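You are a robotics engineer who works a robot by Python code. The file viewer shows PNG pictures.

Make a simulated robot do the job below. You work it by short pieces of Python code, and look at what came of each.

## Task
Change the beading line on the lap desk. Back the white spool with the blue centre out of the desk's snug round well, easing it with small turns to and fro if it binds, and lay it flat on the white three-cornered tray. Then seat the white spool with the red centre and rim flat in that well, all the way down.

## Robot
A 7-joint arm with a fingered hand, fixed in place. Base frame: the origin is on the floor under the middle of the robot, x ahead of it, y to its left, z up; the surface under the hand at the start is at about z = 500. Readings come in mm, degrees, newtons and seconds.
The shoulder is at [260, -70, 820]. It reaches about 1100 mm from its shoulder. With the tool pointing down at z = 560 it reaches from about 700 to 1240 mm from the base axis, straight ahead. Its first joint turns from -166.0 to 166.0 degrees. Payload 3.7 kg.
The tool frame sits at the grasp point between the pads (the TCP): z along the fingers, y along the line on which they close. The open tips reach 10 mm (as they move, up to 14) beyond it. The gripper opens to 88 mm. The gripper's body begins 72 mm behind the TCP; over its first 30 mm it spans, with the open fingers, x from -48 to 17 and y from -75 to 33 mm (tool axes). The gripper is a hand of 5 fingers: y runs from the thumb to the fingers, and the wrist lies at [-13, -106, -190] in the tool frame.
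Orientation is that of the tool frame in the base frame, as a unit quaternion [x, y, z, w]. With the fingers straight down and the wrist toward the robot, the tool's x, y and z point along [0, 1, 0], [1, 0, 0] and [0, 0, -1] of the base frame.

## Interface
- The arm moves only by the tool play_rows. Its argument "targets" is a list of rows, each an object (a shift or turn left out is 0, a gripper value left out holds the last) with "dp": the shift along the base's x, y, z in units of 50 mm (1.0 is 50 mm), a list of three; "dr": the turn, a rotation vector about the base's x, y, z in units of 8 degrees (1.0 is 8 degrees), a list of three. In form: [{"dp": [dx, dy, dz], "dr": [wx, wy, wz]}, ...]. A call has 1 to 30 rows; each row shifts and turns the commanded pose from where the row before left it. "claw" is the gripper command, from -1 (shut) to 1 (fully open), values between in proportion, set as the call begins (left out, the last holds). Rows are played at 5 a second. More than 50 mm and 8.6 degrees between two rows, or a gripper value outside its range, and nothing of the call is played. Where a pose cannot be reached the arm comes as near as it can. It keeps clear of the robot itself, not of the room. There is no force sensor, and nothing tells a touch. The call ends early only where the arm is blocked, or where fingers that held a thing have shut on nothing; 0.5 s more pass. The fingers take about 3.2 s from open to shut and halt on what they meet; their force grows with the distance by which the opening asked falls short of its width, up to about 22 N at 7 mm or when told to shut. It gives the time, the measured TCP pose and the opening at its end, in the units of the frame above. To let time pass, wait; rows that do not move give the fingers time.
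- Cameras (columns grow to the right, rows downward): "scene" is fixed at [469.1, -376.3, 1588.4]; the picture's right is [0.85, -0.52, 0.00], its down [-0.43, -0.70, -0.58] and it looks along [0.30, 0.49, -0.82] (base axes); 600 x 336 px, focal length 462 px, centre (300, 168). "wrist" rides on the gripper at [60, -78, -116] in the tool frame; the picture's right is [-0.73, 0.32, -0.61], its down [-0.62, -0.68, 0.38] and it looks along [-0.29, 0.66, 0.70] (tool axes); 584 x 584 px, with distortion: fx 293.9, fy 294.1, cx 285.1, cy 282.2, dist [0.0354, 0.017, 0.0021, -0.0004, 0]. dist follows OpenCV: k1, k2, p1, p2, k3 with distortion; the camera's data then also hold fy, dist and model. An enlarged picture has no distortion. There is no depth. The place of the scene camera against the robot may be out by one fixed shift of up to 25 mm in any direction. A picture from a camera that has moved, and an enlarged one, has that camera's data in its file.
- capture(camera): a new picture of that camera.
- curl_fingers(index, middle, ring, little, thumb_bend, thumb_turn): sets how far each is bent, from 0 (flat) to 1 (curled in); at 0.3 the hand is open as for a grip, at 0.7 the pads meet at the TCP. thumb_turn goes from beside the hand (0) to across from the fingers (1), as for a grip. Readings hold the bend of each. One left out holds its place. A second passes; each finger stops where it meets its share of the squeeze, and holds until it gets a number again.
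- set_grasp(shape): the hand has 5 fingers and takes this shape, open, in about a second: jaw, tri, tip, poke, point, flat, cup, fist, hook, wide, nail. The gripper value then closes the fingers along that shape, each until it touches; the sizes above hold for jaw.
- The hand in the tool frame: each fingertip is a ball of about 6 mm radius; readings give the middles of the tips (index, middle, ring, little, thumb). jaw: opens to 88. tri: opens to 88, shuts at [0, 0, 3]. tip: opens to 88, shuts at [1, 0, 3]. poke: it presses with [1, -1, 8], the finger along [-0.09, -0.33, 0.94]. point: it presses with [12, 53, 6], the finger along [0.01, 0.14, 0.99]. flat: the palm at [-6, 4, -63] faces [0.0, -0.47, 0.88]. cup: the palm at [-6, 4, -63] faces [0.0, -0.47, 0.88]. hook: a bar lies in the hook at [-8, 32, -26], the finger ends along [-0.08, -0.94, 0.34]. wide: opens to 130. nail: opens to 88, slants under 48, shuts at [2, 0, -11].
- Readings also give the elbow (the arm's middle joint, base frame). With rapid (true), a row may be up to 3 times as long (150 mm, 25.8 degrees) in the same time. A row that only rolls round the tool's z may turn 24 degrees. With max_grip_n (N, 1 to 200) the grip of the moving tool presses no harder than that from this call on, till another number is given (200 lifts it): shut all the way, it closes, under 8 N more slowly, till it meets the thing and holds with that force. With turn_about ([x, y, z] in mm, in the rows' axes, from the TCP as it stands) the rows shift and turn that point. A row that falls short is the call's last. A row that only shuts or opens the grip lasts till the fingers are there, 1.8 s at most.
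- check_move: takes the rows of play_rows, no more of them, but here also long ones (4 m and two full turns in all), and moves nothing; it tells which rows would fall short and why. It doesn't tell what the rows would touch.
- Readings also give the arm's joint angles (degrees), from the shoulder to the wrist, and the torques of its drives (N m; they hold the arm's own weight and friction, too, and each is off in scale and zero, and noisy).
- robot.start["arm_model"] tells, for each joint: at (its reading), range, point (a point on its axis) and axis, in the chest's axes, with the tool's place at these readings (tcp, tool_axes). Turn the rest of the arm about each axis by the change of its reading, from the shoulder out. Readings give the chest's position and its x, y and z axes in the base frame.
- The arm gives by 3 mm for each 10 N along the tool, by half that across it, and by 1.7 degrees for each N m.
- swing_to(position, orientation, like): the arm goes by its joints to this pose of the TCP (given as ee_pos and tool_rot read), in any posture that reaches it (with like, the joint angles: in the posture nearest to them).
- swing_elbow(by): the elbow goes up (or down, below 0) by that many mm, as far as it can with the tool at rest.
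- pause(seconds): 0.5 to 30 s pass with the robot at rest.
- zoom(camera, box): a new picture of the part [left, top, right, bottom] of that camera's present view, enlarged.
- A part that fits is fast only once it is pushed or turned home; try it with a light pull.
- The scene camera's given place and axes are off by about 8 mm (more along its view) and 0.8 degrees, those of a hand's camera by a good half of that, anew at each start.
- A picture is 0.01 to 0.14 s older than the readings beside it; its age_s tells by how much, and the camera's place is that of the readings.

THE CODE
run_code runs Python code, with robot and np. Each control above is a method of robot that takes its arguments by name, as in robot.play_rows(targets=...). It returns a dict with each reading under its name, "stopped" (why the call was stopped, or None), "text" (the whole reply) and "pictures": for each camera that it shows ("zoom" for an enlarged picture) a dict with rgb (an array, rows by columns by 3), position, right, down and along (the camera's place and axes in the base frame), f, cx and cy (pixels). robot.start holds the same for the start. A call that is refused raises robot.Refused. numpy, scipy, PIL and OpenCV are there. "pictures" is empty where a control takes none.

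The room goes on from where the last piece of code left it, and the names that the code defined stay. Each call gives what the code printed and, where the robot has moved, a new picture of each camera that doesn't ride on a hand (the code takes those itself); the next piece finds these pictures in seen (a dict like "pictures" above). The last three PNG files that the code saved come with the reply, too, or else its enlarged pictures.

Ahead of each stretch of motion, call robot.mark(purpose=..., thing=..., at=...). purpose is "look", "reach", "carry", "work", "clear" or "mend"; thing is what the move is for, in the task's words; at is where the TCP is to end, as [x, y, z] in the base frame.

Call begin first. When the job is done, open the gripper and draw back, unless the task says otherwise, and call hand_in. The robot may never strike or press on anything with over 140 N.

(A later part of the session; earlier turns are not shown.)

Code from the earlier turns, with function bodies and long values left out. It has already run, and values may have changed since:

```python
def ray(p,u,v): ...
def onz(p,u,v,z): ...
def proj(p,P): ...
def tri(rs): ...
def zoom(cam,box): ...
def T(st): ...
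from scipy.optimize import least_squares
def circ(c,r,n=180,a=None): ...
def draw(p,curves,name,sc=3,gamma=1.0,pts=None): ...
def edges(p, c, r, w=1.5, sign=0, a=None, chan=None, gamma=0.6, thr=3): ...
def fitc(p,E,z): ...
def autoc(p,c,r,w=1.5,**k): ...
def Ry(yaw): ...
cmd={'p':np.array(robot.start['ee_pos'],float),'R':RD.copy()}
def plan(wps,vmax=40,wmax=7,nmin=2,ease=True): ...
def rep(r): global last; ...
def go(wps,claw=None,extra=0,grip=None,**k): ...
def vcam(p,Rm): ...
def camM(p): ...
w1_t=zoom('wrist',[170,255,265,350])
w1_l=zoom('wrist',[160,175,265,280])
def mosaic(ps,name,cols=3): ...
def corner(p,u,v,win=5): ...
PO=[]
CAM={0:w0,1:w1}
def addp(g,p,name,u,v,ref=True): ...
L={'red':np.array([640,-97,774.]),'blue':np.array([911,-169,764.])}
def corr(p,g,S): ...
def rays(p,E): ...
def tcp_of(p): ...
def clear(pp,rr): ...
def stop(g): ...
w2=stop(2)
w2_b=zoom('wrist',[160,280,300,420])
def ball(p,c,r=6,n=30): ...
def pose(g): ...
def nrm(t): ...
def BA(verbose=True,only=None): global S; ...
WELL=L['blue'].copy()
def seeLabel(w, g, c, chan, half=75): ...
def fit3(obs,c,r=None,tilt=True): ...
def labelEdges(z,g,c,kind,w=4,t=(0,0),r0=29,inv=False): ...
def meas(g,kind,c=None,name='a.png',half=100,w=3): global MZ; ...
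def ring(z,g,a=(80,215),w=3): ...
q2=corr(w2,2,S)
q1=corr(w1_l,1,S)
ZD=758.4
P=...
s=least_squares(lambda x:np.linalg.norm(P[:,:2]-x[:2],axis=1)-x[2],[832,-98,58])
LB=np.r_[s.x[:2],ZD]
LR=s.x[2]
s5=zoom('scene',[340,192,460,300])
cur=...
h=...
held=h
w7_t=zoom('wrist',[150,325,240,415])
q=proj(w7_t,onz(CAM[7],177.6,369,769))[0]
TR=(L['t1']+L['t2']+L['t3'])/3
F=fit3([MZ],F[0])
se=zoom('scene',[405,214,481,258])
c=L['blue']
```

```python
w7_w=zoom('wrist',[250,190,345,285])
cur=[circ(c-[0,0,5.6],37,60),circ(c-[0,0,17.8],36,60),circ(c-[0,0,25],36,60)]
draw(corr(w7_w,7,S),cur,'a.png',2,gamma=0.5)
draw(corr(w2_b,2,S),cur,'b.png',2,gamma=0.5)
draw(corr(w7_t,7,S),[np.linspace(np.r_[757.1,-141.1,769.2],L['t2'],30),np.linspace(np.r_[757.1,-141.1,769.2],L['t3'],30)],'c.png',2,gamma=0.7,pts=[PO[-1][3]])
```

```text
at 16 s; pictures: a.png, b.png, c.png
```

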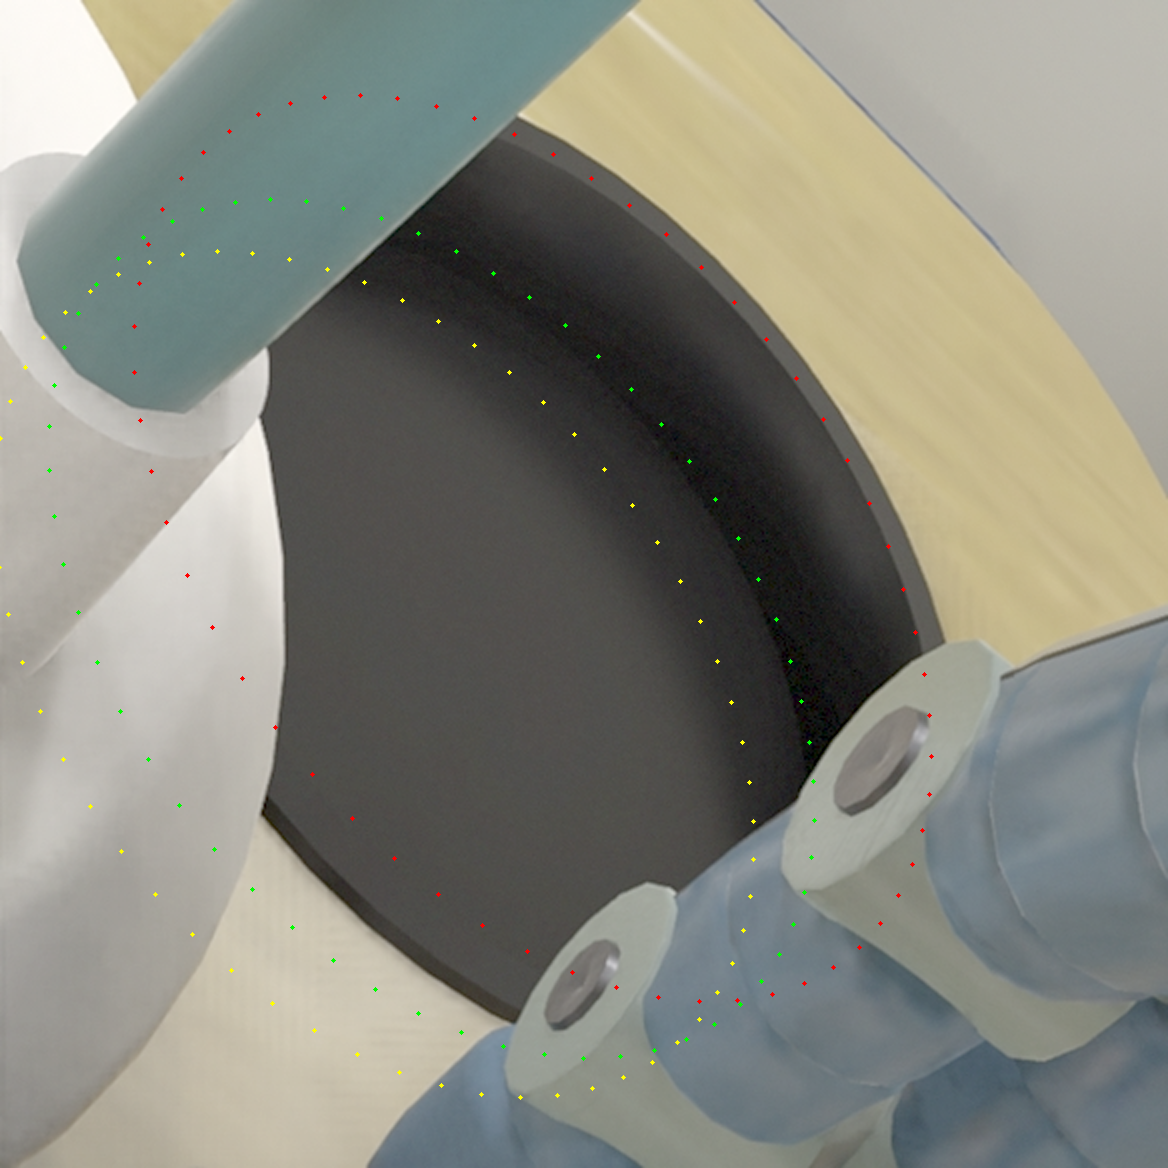

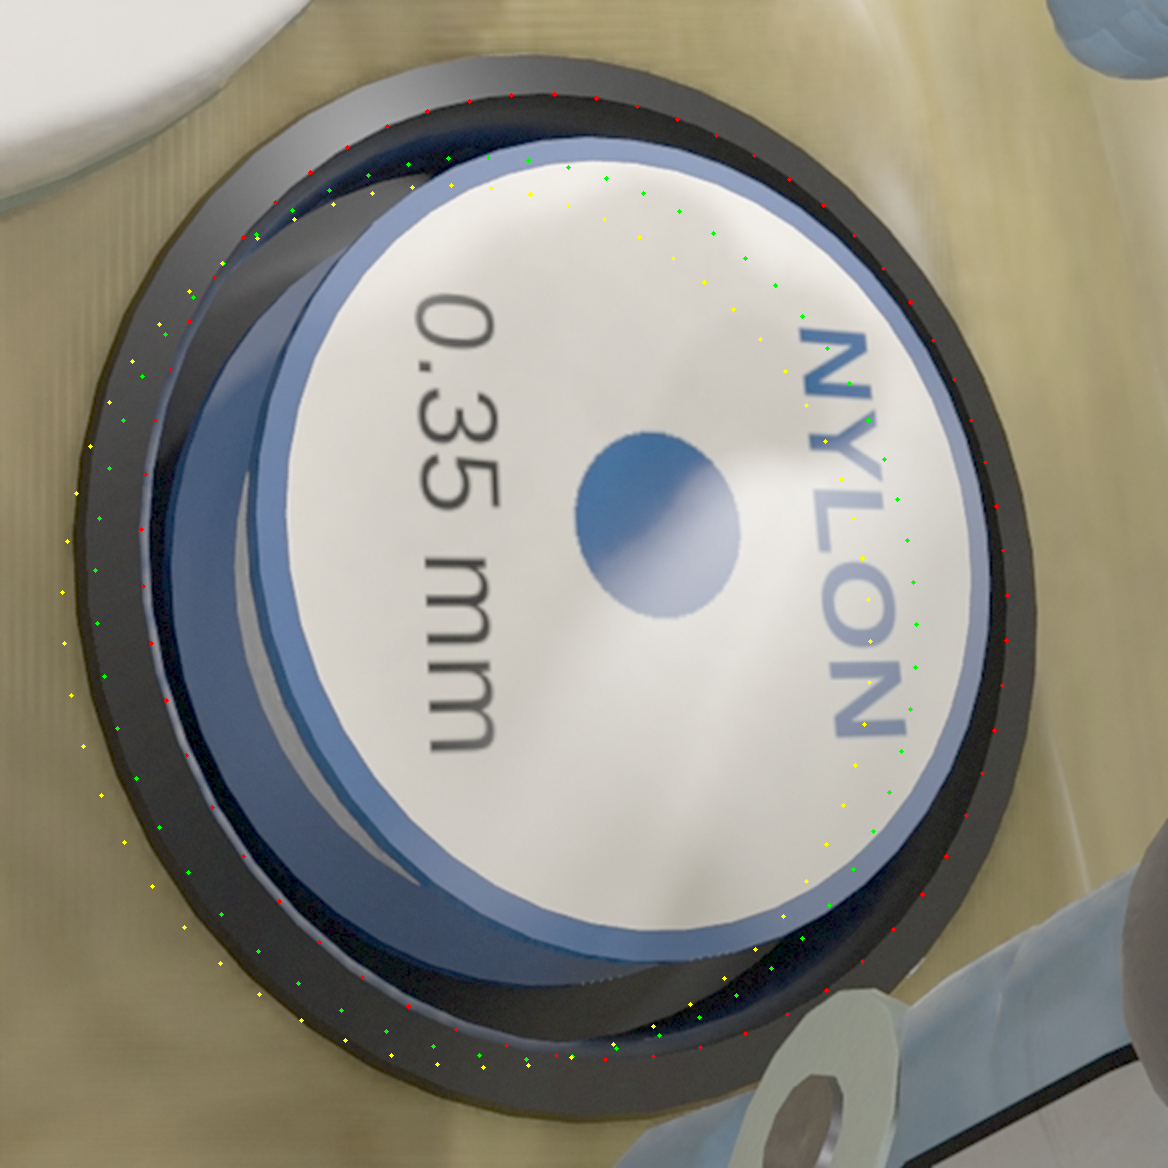

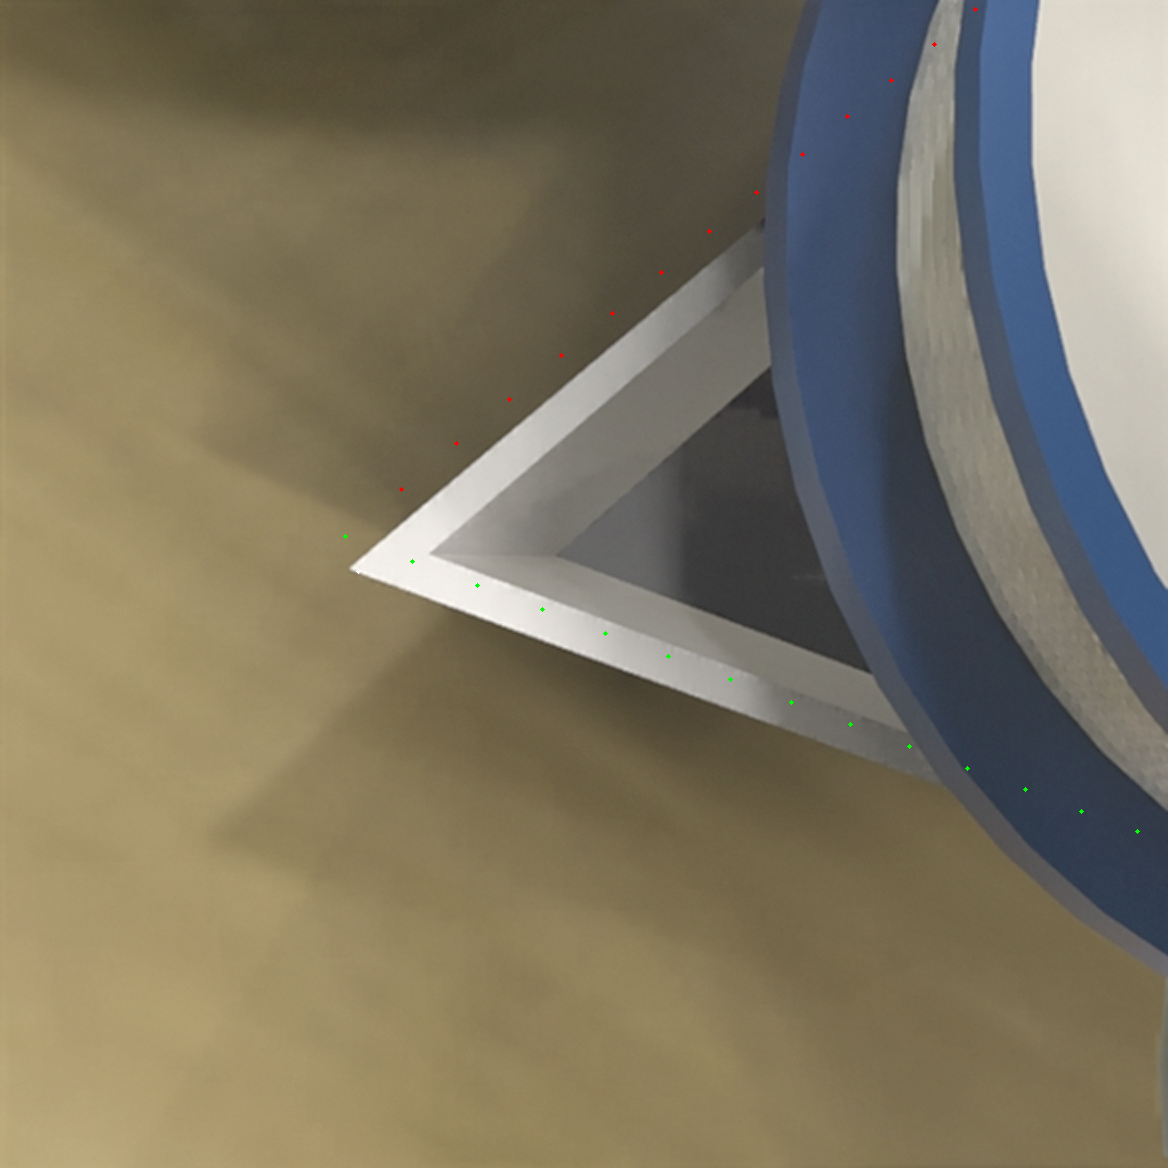

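```python
PO.pop();BA(verbose=False)
robot.mark(purpose='carry',thing='white spool with the blue centre',at=[784.5,-177.5,791])
go([(cmd['p']+[0.2,-2.2,-5],0),(cmd['p']+[0.3,-2.5,-11],0)],vmax=4)
F,h=meas(8,'blue')
z=zoom('wrist',[140,325,230,415]);w8_t=z
q=proj(corr(z,8,S),L['t1']+[-0.8,-2,0])[0]
draw(corr(z,8,S),[np.linspace(L['t1'],L['t2'],30),np.linspace(L['t1'],L['t3'],30),circ(F[0]-[0,0,17.8],31)],'c.png',2,gamma=0.7)
```

```text
t 17.4 stopped None p [ 785.  -178.9  790.8] err [ 0.41 -1.31  0.78] roterr [-0.08 -0.08  0.16] w 48.5
   tips [[8.1, 35.5, 3.6], [-6.7, 33.9, 3.3], [-20.9, -4.2, -55.1], [-31.1, -5.6, -59.9], [0.4, -33.0, 2.9]] bend [0.44, 0.45, 1.0, 1.0, 0.53, 0.99]
   q [-109.7, -22.0, -116.5, 127.9, -66.6, 11.5, 47.4] tau [-0.18, 12.79, 4.24, -8.19, -0.15, -0.42, -0.05] elbow [363.3, -236.4, 1241.9]
tcp [ 785.13 -179.39  791.75] top (array([ 788.55, -178.6 ,  787.46]), array([ 0.02, -0.12]), np.float64(0.018), 76, 84)
  in tool [0.77 3.42 4.29] base offs [ 3.42  0.78 -4.29]
at 17 s; pictures: scene, w.png, a.png, c.png
```

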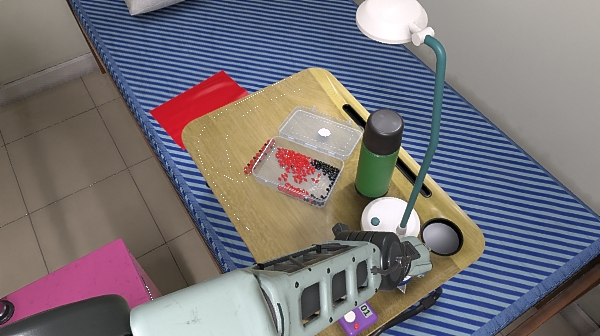

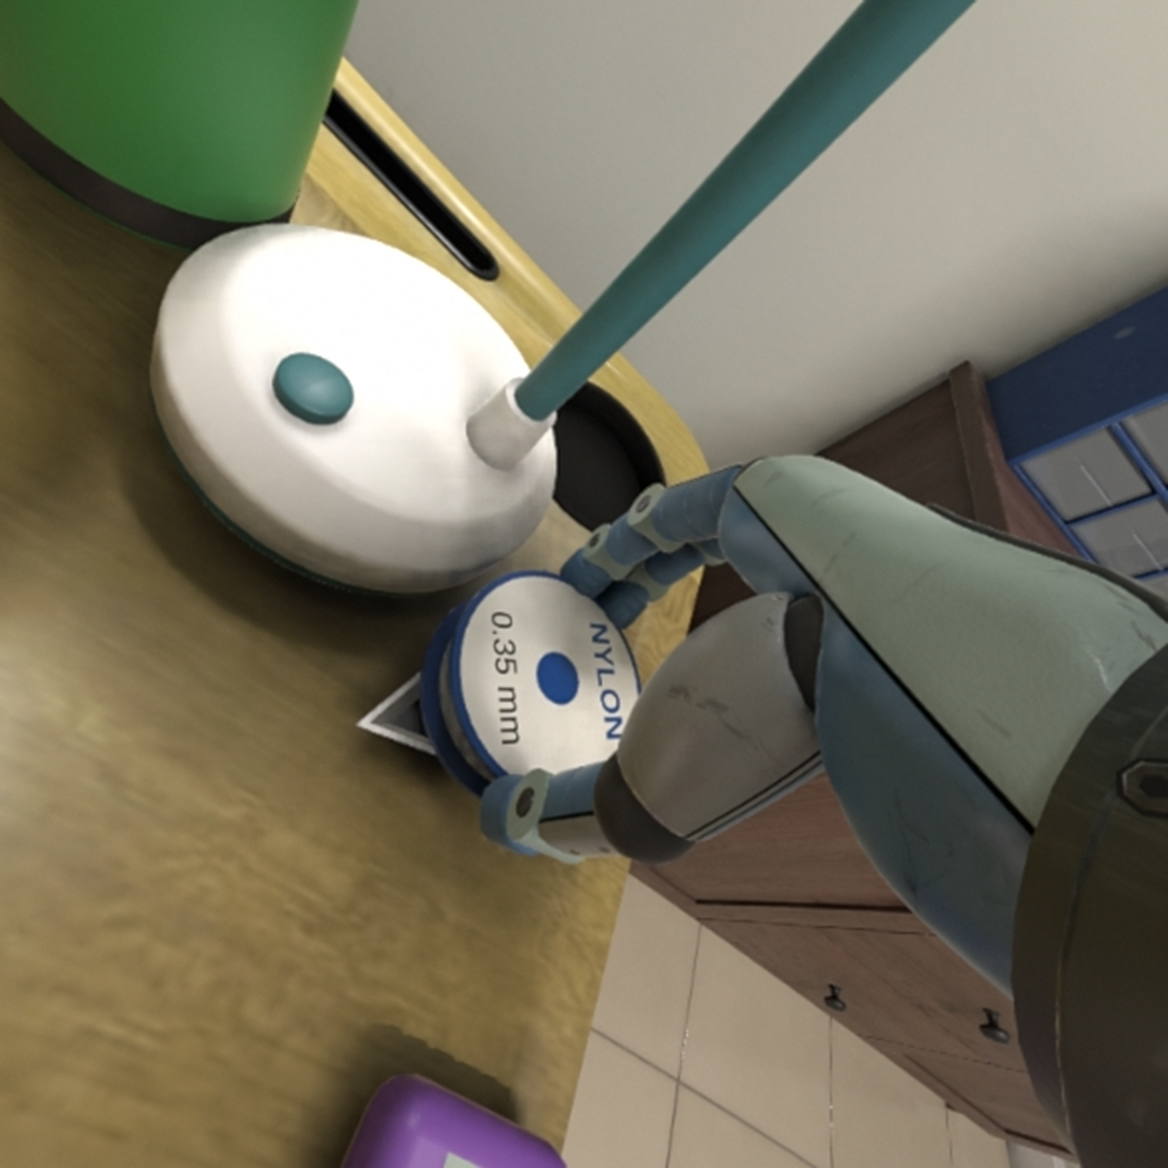

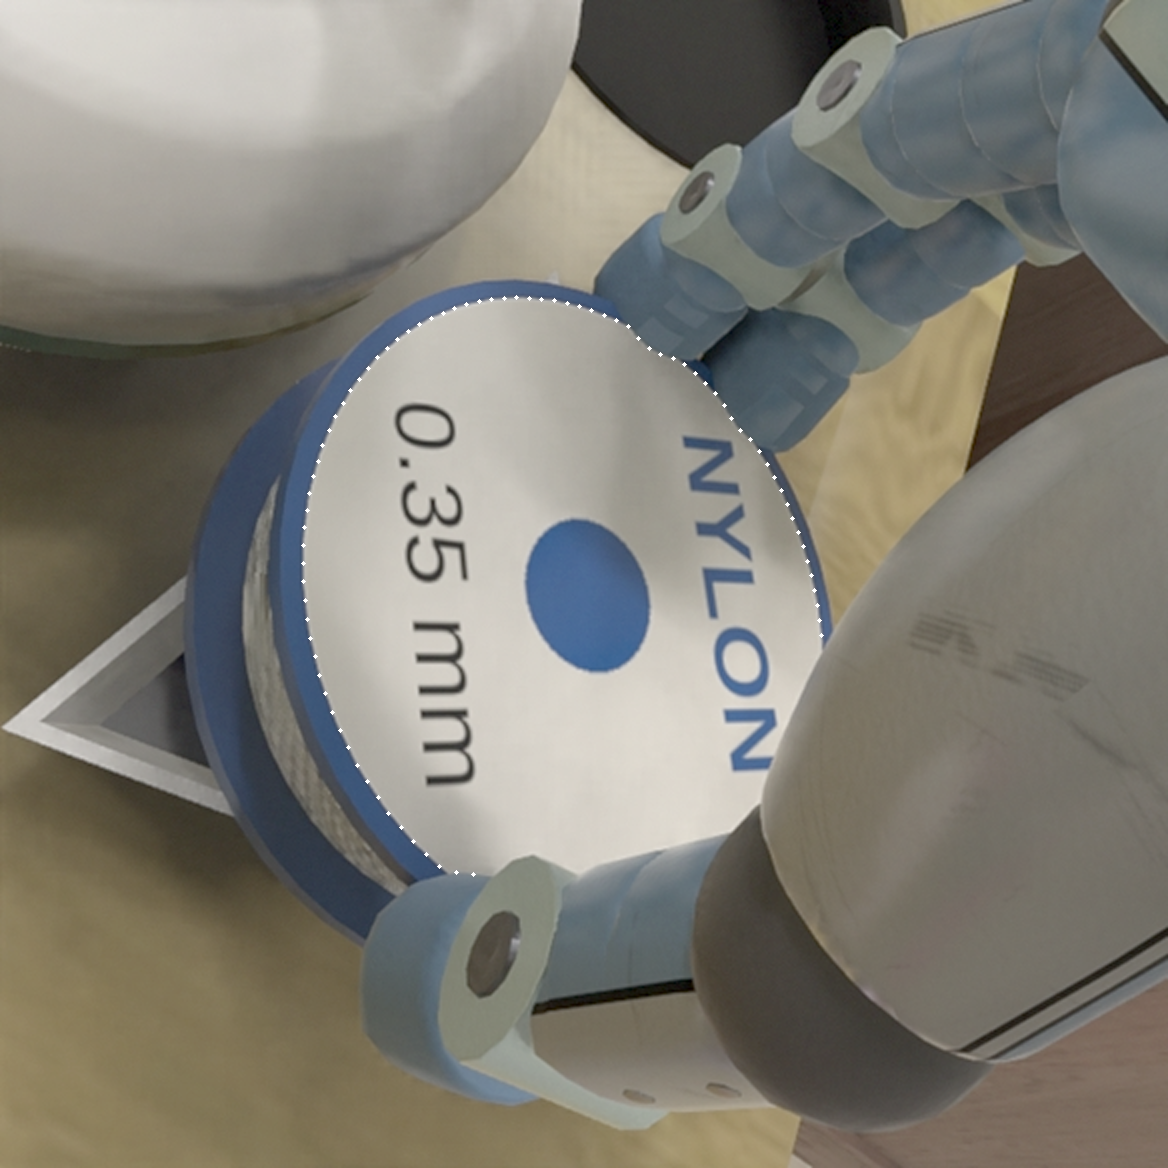

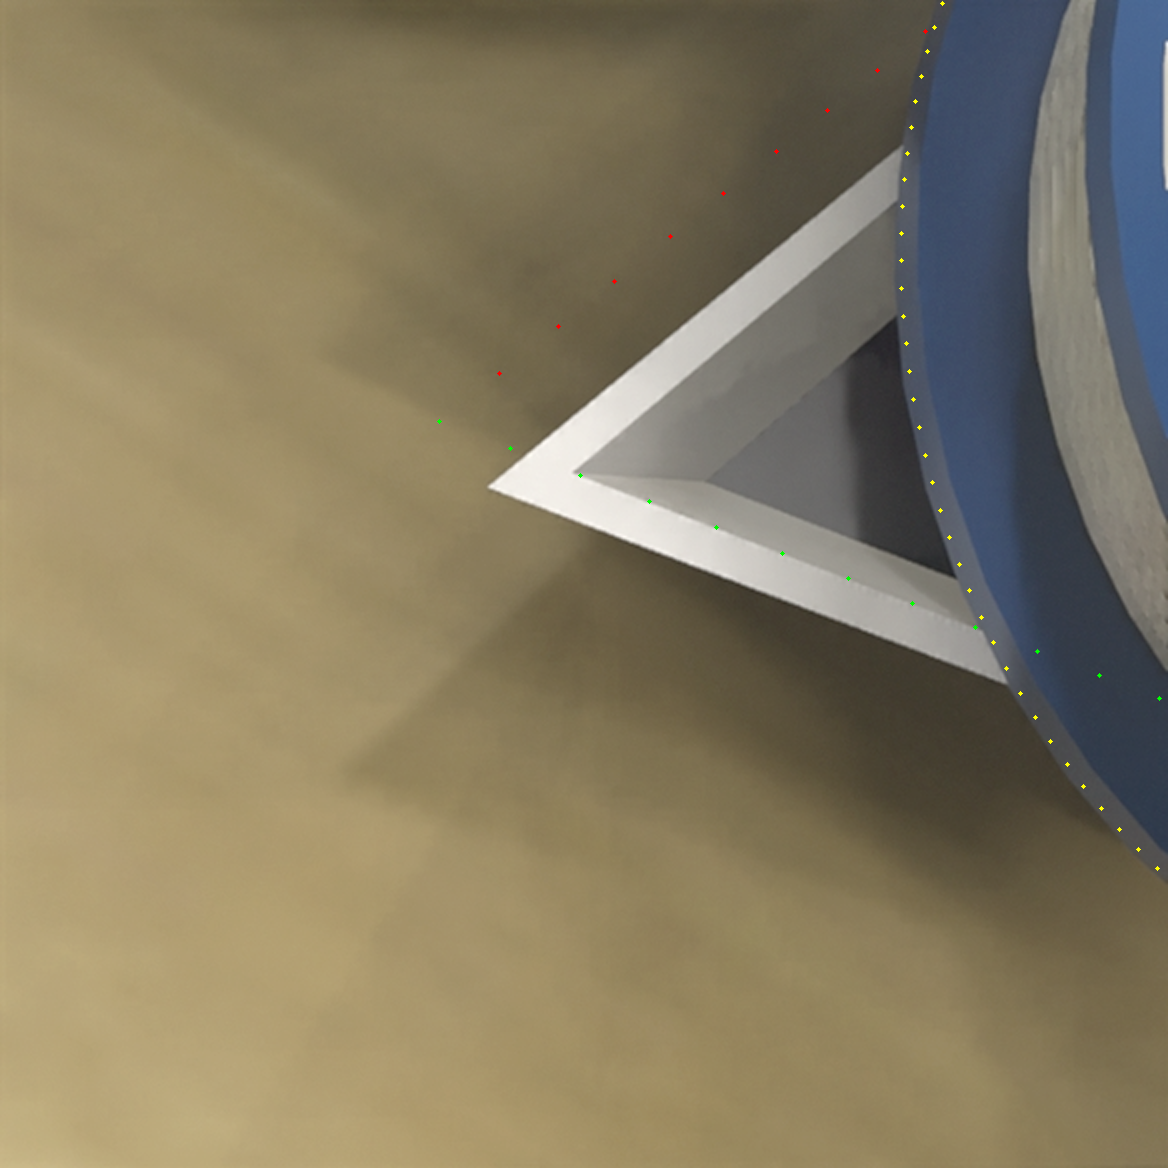

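```python
RED=L['red'].copy();YR=65
tg=RED-Ry(YR)@np.array([0.5,2.5,4.2])
wps=[(cmd['p']+[0,0,22],0),((730,-150,838),28),(tg+[0,0,32],YR)]
rows,pp,rr=plan(wps,vmax=30);print(clear(pp,rr));print(pp);t=robot.check_move(targets=rows)['text'];print(t)
assert 'every row is in reach' in t
robot.mark(purpose='clear',thing='white spool with the blue centre',at=(cmd['p']+[0,0,22]).round(1).tolist())
rep(robot.play_rows(targets=[{'dp':[0,0,0]}],claw=0.85))
F,h=meas(9,'blue')
```

```text
[(26, 100), (26, 100), (26, 101), (20, 109), (13, 125), (23, 145), (35, 165), (42, 183), (48, 199), (63, 214), (81, 227), (102, 239), (121, 249), (134, 254), (138, 256)]
[[ 784.59 -177.59  790.02]
 [ 784.83 -177.71  797.69]
 [ 784.33 -177.47  814.55]
 [ 778.66 -174.7   831.21]
 [ 768.02 -169.46  839.4 ]
 [ 753.99 -162.42  841.44]
 [ 738.14 -154.28  839.63]
 [ 722.01 -145.72  836.24]
 [ 706.35 -137.1   832.44]
 [ 691.11 -128.43  828.36]
 [ 676.19 -119.74  824.05]
 [ 661.51 -111.02  819.58]
 [ 648.9  -103.45  815.62]
 [ 641.17  -98.79  813.16]
 [ 638.28  -97.04  812.23]]
every row is in reach
fingertips at the last pose, as now bent (base frame): [[646.0, -63.0, 809.0], [659.0, -70.0, 809.0], [656.0, -111.0, 867.0], [665.0, -116.0, 872.0], [625.0, -128.0, 809.0]]
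t 18.9 stopped None p [ 785.  -178.   790.2] err [ 0.41 -0.41  0.18] roterr [-0.08 -0.08  0.16] w 79.4
   tips [[7.7, 46.7, 2.2], [-7.0, 46.1, 2.6], [-21.4, -6.9, -47.3], [-30.2, -7.2, -54.0], [-0.6, -47.3, 2.2]] bend [0.33, 0.33, 0.96, 0.97, 0.34, 0.97]
   q [-109.8, -22.0, -116.6, 127.9, -66.7, 11.5, 47.5] tau [-0.27, 12.65, 4.52, -9.69, -0.17, -0.47, -0.1] elbow [363.3, -236.4, 1241.9]
tcp [ 785.73 -178.3   789.46] top (array([ 788.97, -177.32,  785.86]), array([-0.14, -0.12]), np.float64(0.011), 87, 90)
  in tool [0.95 3.24 3.6 ] base offs [ 3.24  0.97 -3.6 ]
at 19 s; pictures: scene, w.png, a.png
```

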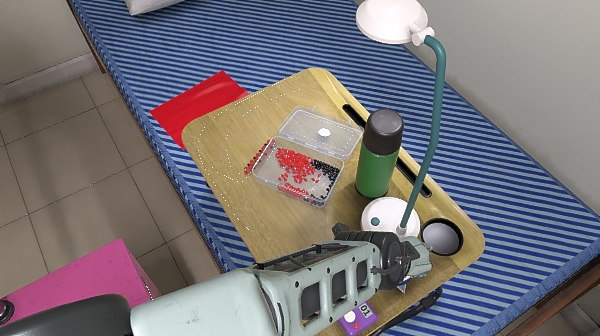

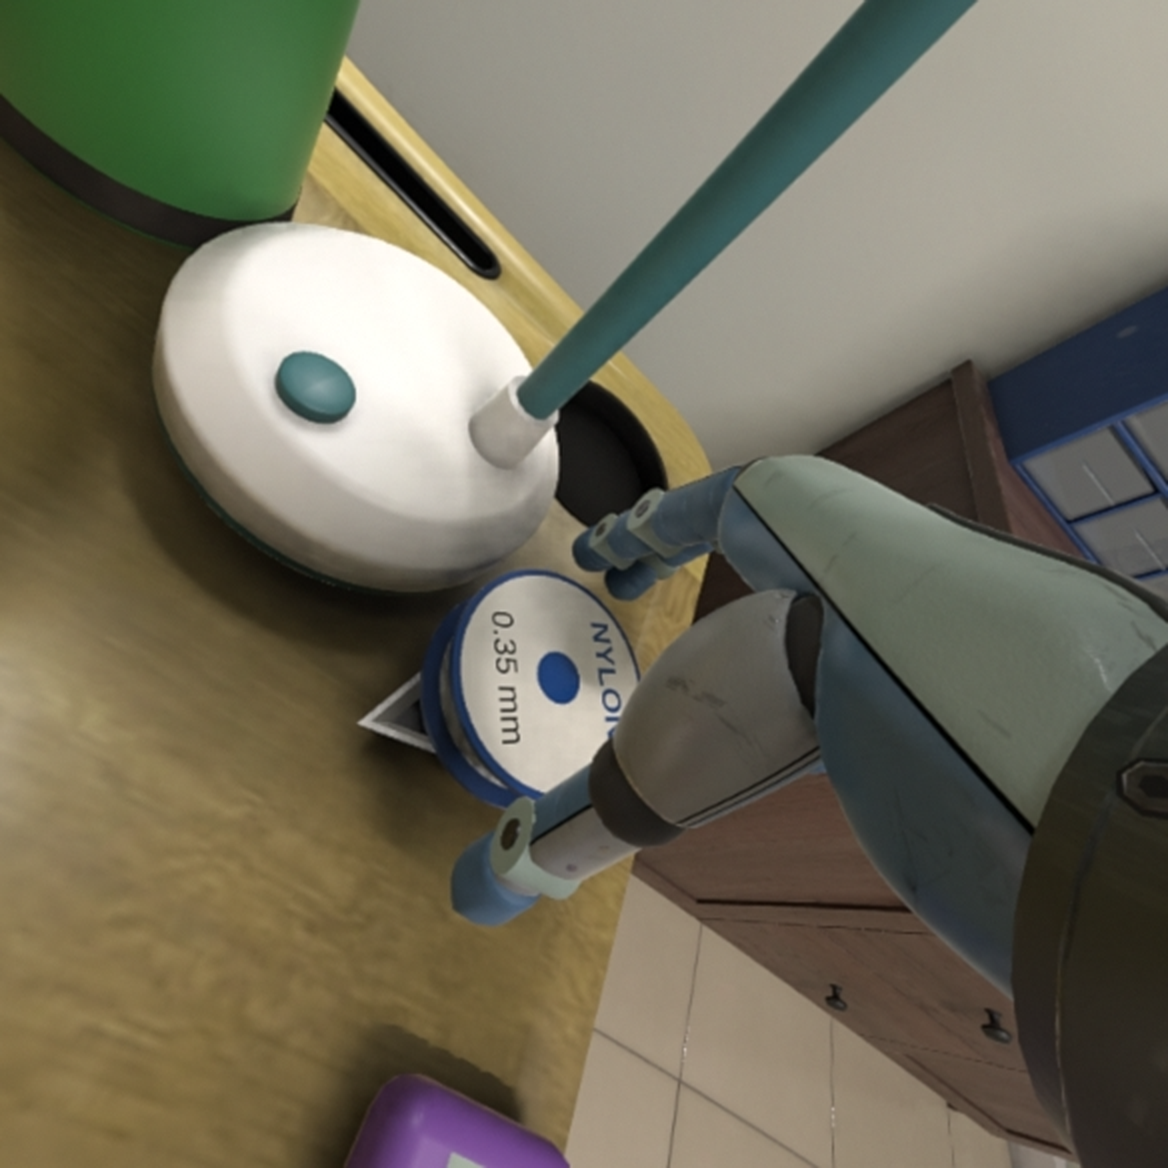

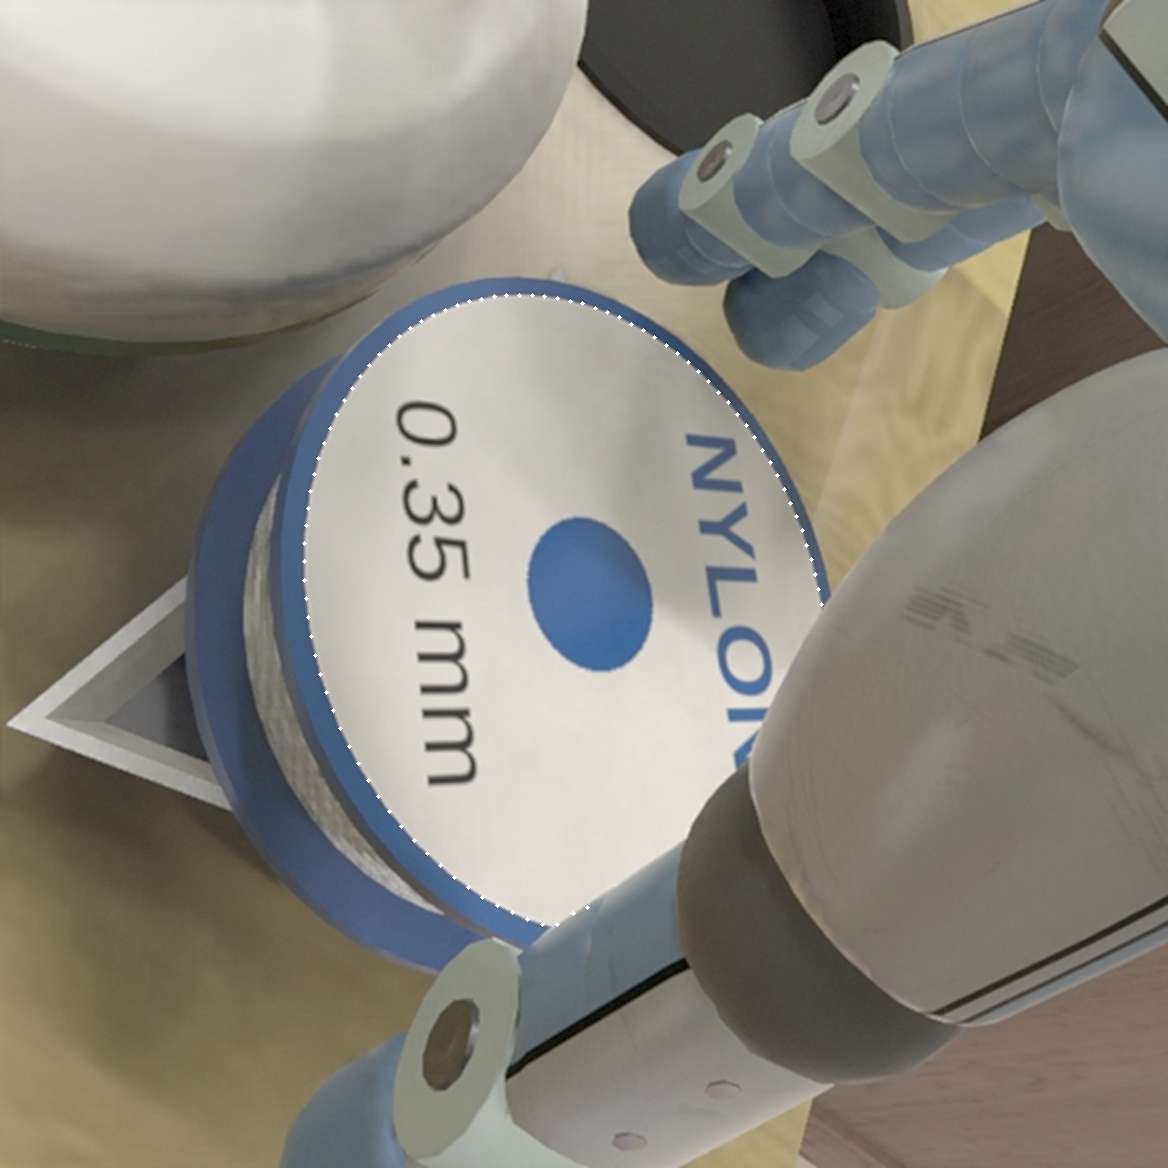

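```python
wps=[(cmd['p']+[0,0,20],0),((730,-163,832),17),(tg+[0,0,28],YR)]
rows,pp,rr=plan(wps,vmax=32);c=clear(pp,rr);print(c)
assert min(x[0] for x in c)>=20 and 'every row is in reach' in robot.check_move(targets=rows)['text']
robot.mark(purpose='reach',thing='white spool with the red centre and rim',at=tg.round(1).tolist())
go(wps,vmax=32,claw=0.75)
F,h=meas(10,'red',RED,w=4)
```

```text
[(26, 100), (26, 100), (25, 102), (19, 122), (32, 151), (54, 179), (67, 202), (74, 219), (82, 233), (91, 243), (103, 249), (116, 253), (128, 255), (135, 256), (138, 256)]
Traceback (most recent call last):
  File "code27", line 3, in <module>
    assert min(x[0] for x in c)>=20 and 'every row is in reach' in robot.check_move(targets=rows)['text']
           ^^^^^^^^^^^^^^^^^^^^^^^^^^^^^^^^^^^^^^^^^^^^^^^^^^^^^^^^^^^^^^^^^^^^^^^^^^^^^^^^^^^^^^^^^^^^^^
AssertionError
at 19 s; pictures: none, as the robot has not moved
```

```python
wps=[(cmd['p']+[0,0,20],0),((735,-165,830),10),(tg+[0,0,28],YR)]
rows,pp,rr=plan(wps,vmax=32);c=clear(pp,rr);print(c,pp[:,2])
assert min(x[0] for x in c)>=20 and 'every row is in reach' in robot.check_move(targets=rows)['text']
robot.mark(purpose='reach',thing='white spool with the red centre and rim',at=tg.round(1).tolist())
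go(wps,vmax=32,claw=0.75)
F,h=meas(10,'red',RED,w=4)
```

```text
[(26, 100), (26, 99), (24, 105), (26, 140), (57, 179), (78, 209), (89, 231), (97, 247), (104, 256), (112, 261), (121, 262), (130, 259), (136, 257), (138, 256)] [790.02 799.25 817.01 828.17 831.32 832.32 831.61 829.45 826.11 821.84 816.9  812.27 809.34 808.23]
t 22.0 stopped None p [637.2 -98.1 808.8] err [-1.08 -1.06  0.57] roterr [-0.02 -0.11 -0.07] w 78.1
   tips [[6.7, 43.9, 4.4], [-7.1, 43.6, 3.4], [-21.5, -6.6, -45.6], [-30.3, -7.3, -51.9], [0.1, -44.8, 3.5]] bend [0.35, 0.35, 0.95, 0.96, 0.33, 0.98]
   q [-90.9, -65.5, -72.4, 136.3, -48.5, 48.3, -20.8] tau [-0.51, 18.38, 8.99, -6.81, 0.11, -0.64, -0.01] elbow [306.8, -489.5, 1027.8]
tcp [638.18 -98.87 809.79] top (array([639.11, -93.84, 776.27]), array([ 0.03, -0.03]), np.float64(0.022), 110, 111)
  in tool [ 1.36  4.92 33.52] base offs [  0.92   5.04 -33.52]
at 22 s; pictures: scene, w.png, a.png
```

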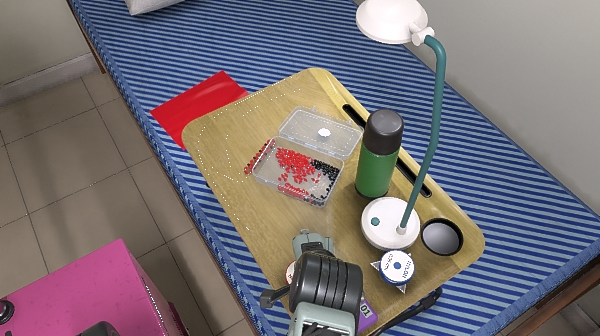

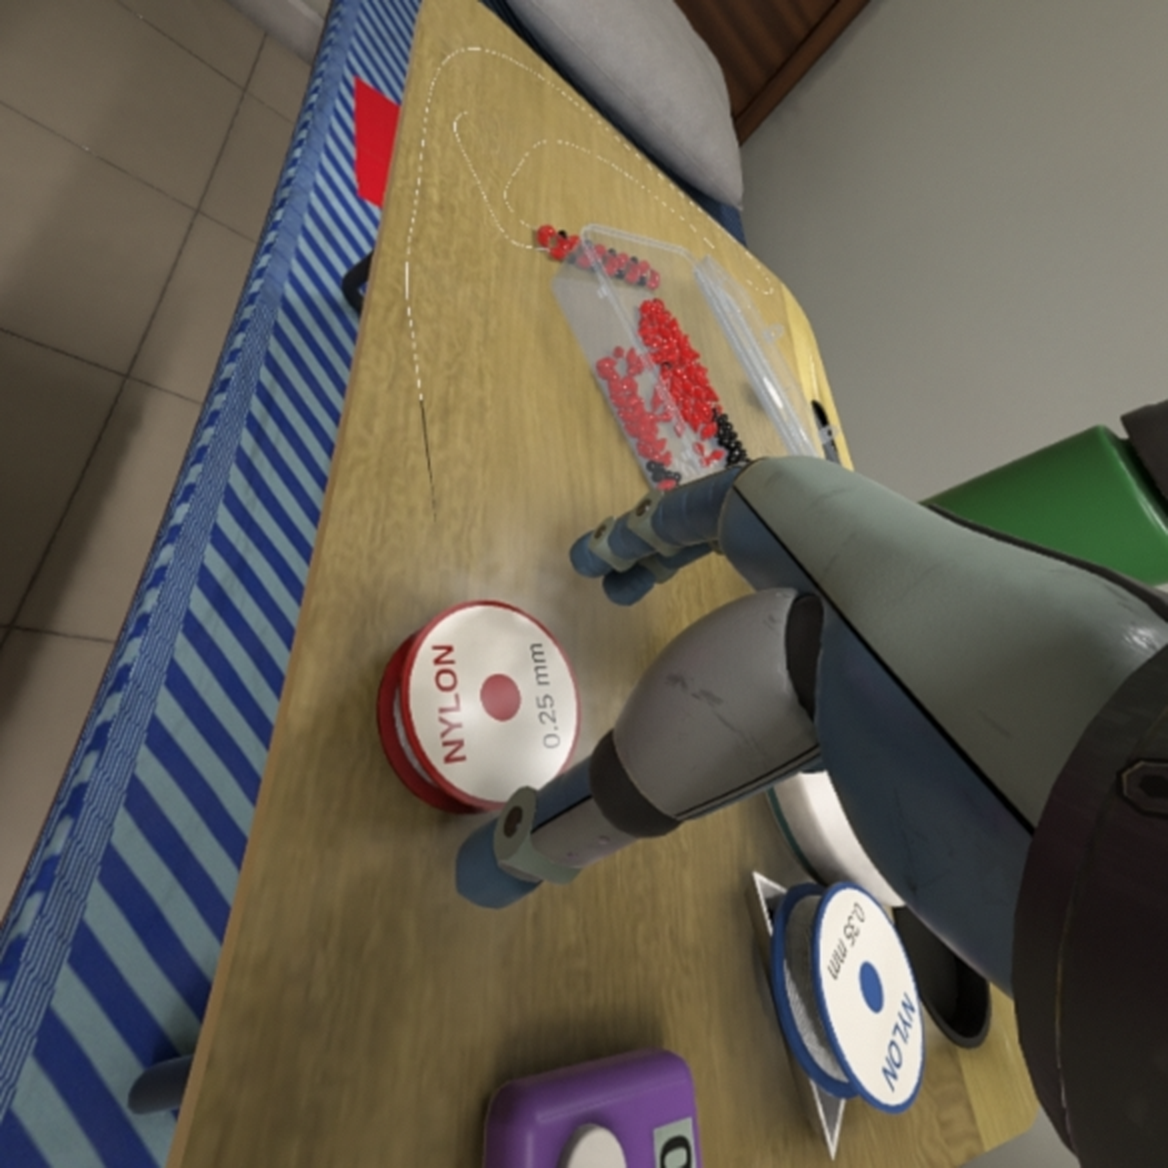

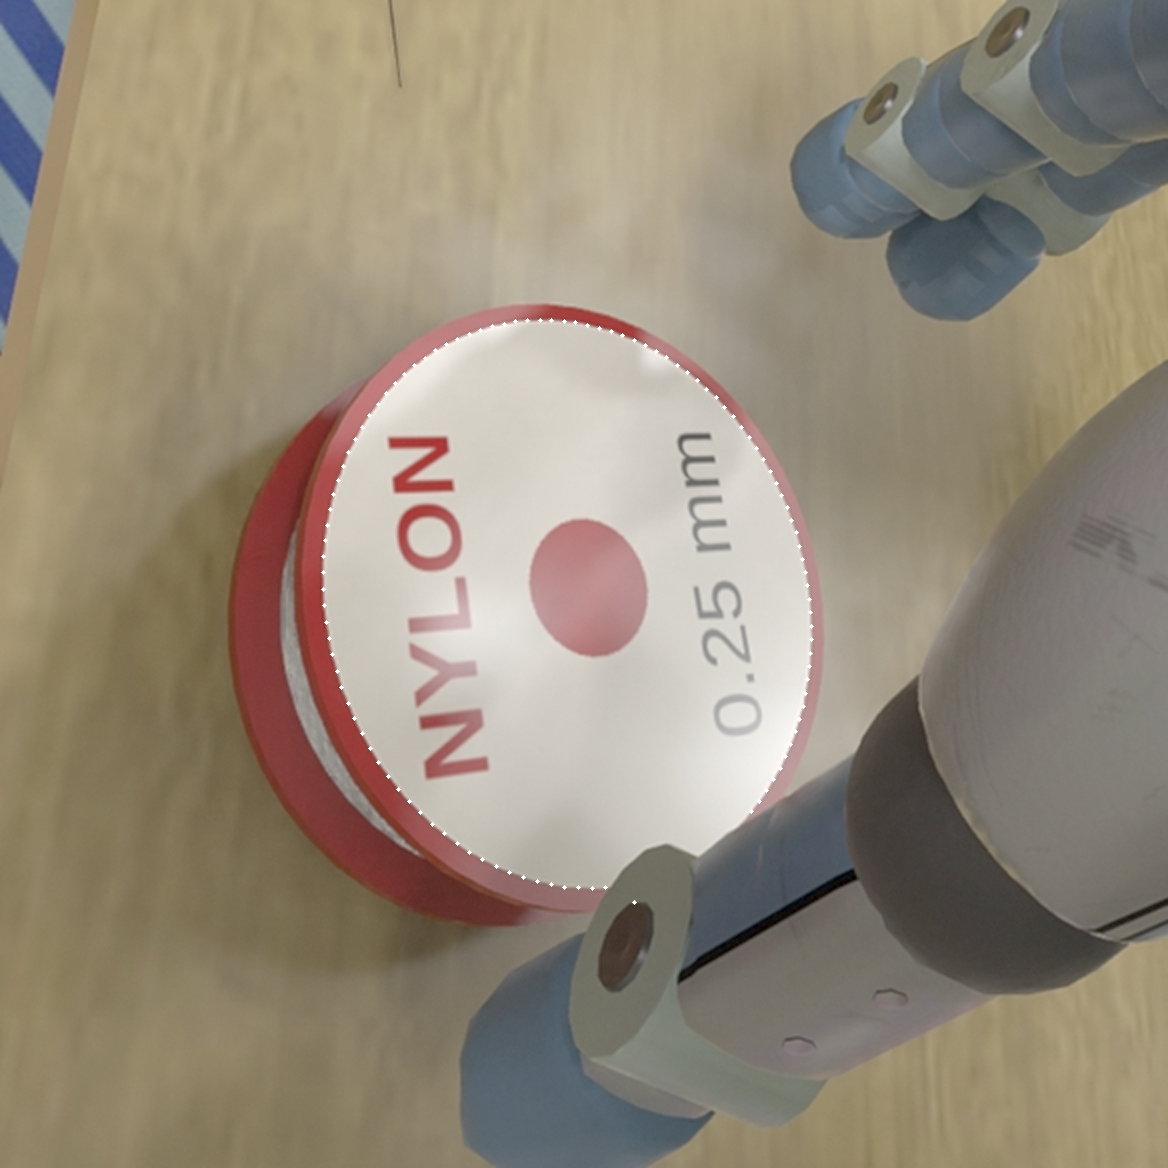

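```python
d=cmd['R']@(h-np.array([0.5,1.5,4.0]))
go([(cmd['p']+d*[0.9,0.9,0.5],YR),(cmd['p']+d+[0,0,-0.4],YR)],vmax=11)
held=np.array([0.5,1.5,4.0])
F,h=meas(11,'red')
if abs(h[0]-0.5)<1.6 and abs(h[1]-1.5)<2.5 and 3.0<h[2]<4.8:
    rep(robot.play_rows(targets=[{'dp':[0,0,0]}],claw=-1))
    held=np.array([0.5,3,h[2]])
    F,h=meas(12,'red',w=4)
```

```text
t 23.3 stopped None p [639.9 -94.9 777.5] err [ 0.96 -1.32 -0.81] roterr [-0.05 -0.22 -0.18] w 78.1
   tips [[6.7, 43.9, 4.4], [-7.1, 43.6, 3.4], [-21.5, -6.6, -45.6], [-30.3, -7.3, -51.9], [0.1, -44.8, 3.5]] bend [0.35, 0.35, 0.95, 0.96, 0.33, 0.98]
   q [-92.1, -66.0, -76.7, 138.2, -52.6, 44.9, -19.6] tau [-0.08, 17.92, 9.36, -6.29, 0.03, -0.64, -0.17] elbow [314.0, -486.8, 1017.3]
tcp [640.16 -95.34 778.37] top (array([639.69, -93.84, 775.78]), array([ 0.  , -0.19]), np.float64(0.02), 81, 81)
  in tool [1.06 1.15 2.59] base offs [-0.47  1.5  -2.59]
at 23 s; pictures: scene, w.png, a.png
```

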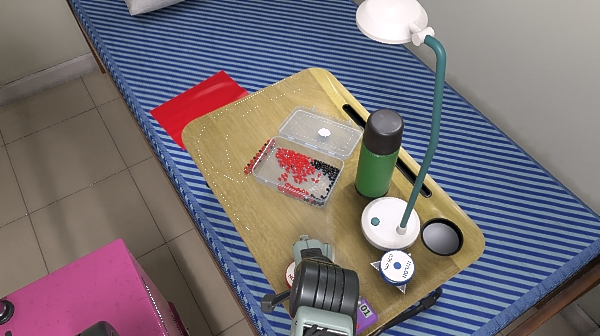

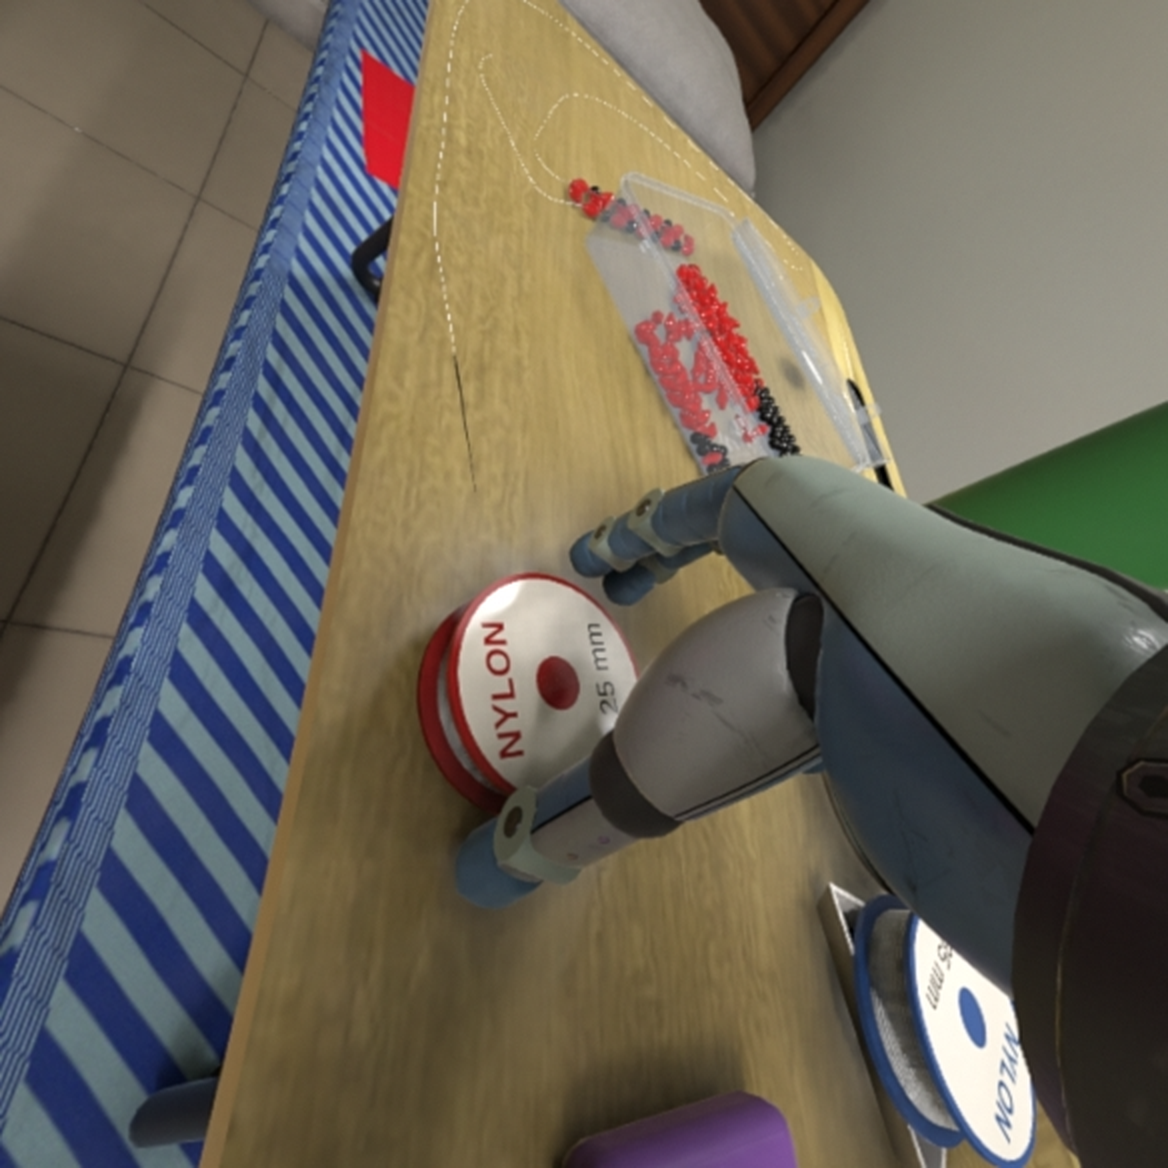

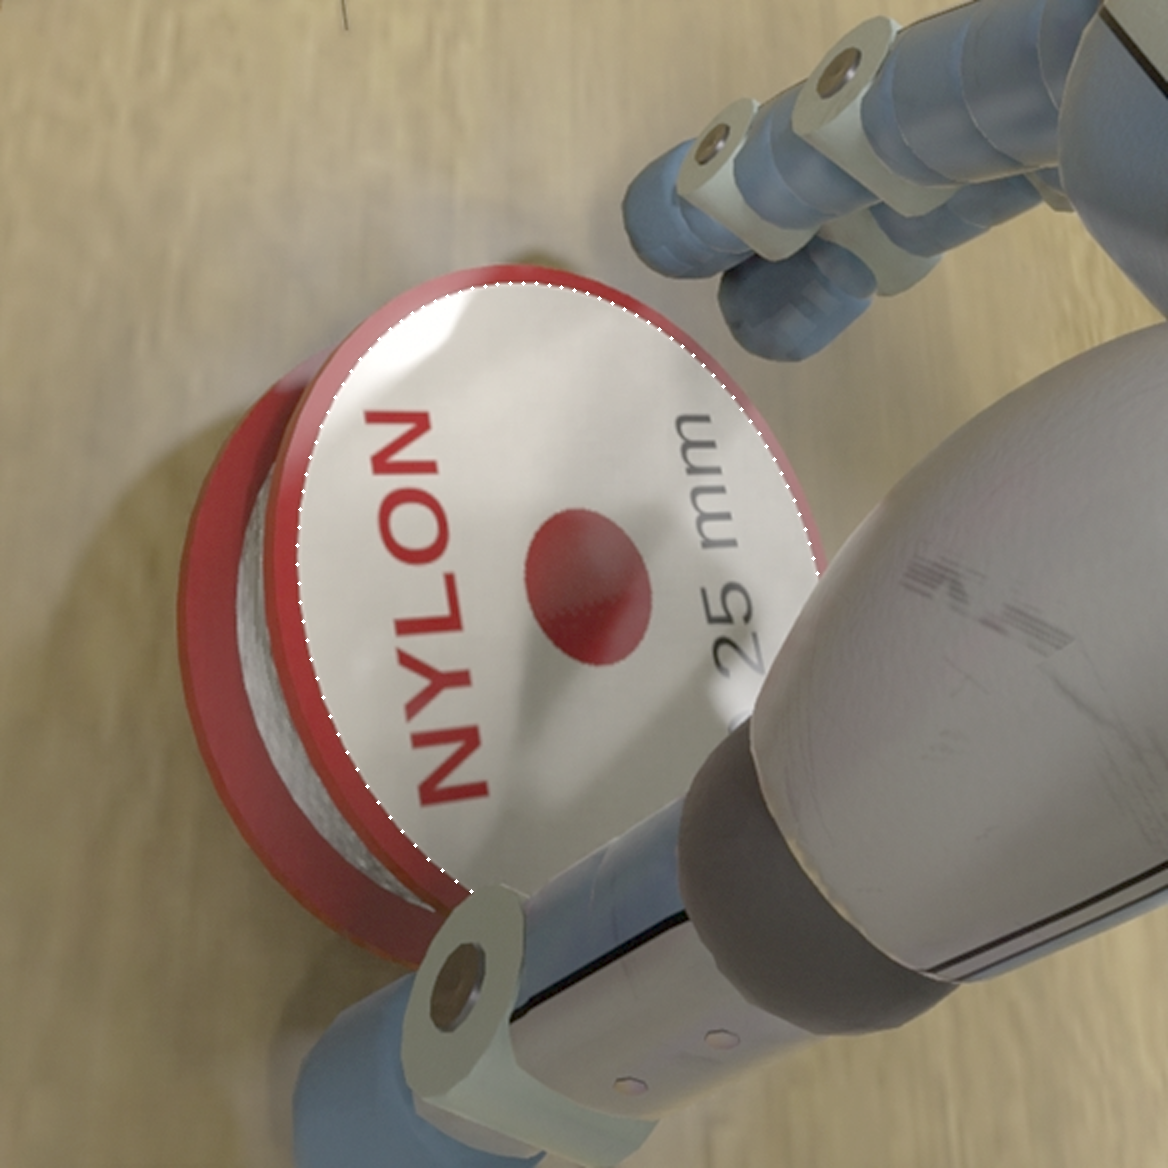

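```python
r=robot.play_rows(targets=[{'dp':[0,0,1.6/50]}]+[{'dp':[0,0,0]}]*4,claw=-1);cmd['p']=cmd['p']+[0,0,1.6];rep(r)
held=np.array([0.7,2.5,3.5])
F,h=meas(12,'red',w=4)
```

```text
t 24.8 stopped None p [639.2 -95.1 779.8] err [ 0.26 -1.52 -0.11] roterr [-0.05 -0.22 -0.18] w 54.4
   tips [[8.2, 34.3, 3.7], [-6.9, 32.1, 3.5], [-21.0, -5.7, -48.9], [-30.0, -7.3, -53.5], [0.4, -34.4, 3.0]] bend [0.45, 0.46, 0.97, 0.97, 0.45, 0.99]
   q [-92.0, -66.0, -76.4, 138.1, -52.4, 45.1, -19.6] tau [-0.97, 18.52, 9.0, -5.8, 0.02, -0.67, -0.01] elbow [314.6, -484.1, 1018.6]
tcp [639.23 -95.44 781.17] top (array([638.35, -92.85, 776.49]), array([ 0.12, -0.12]), np.float64(0.016), 76, 78)
  in tool [1.9  1.96 4.69] base offs [-0.88  2.59 -4.68]
at 25 s; pictures: scene, w.png, a.png
```

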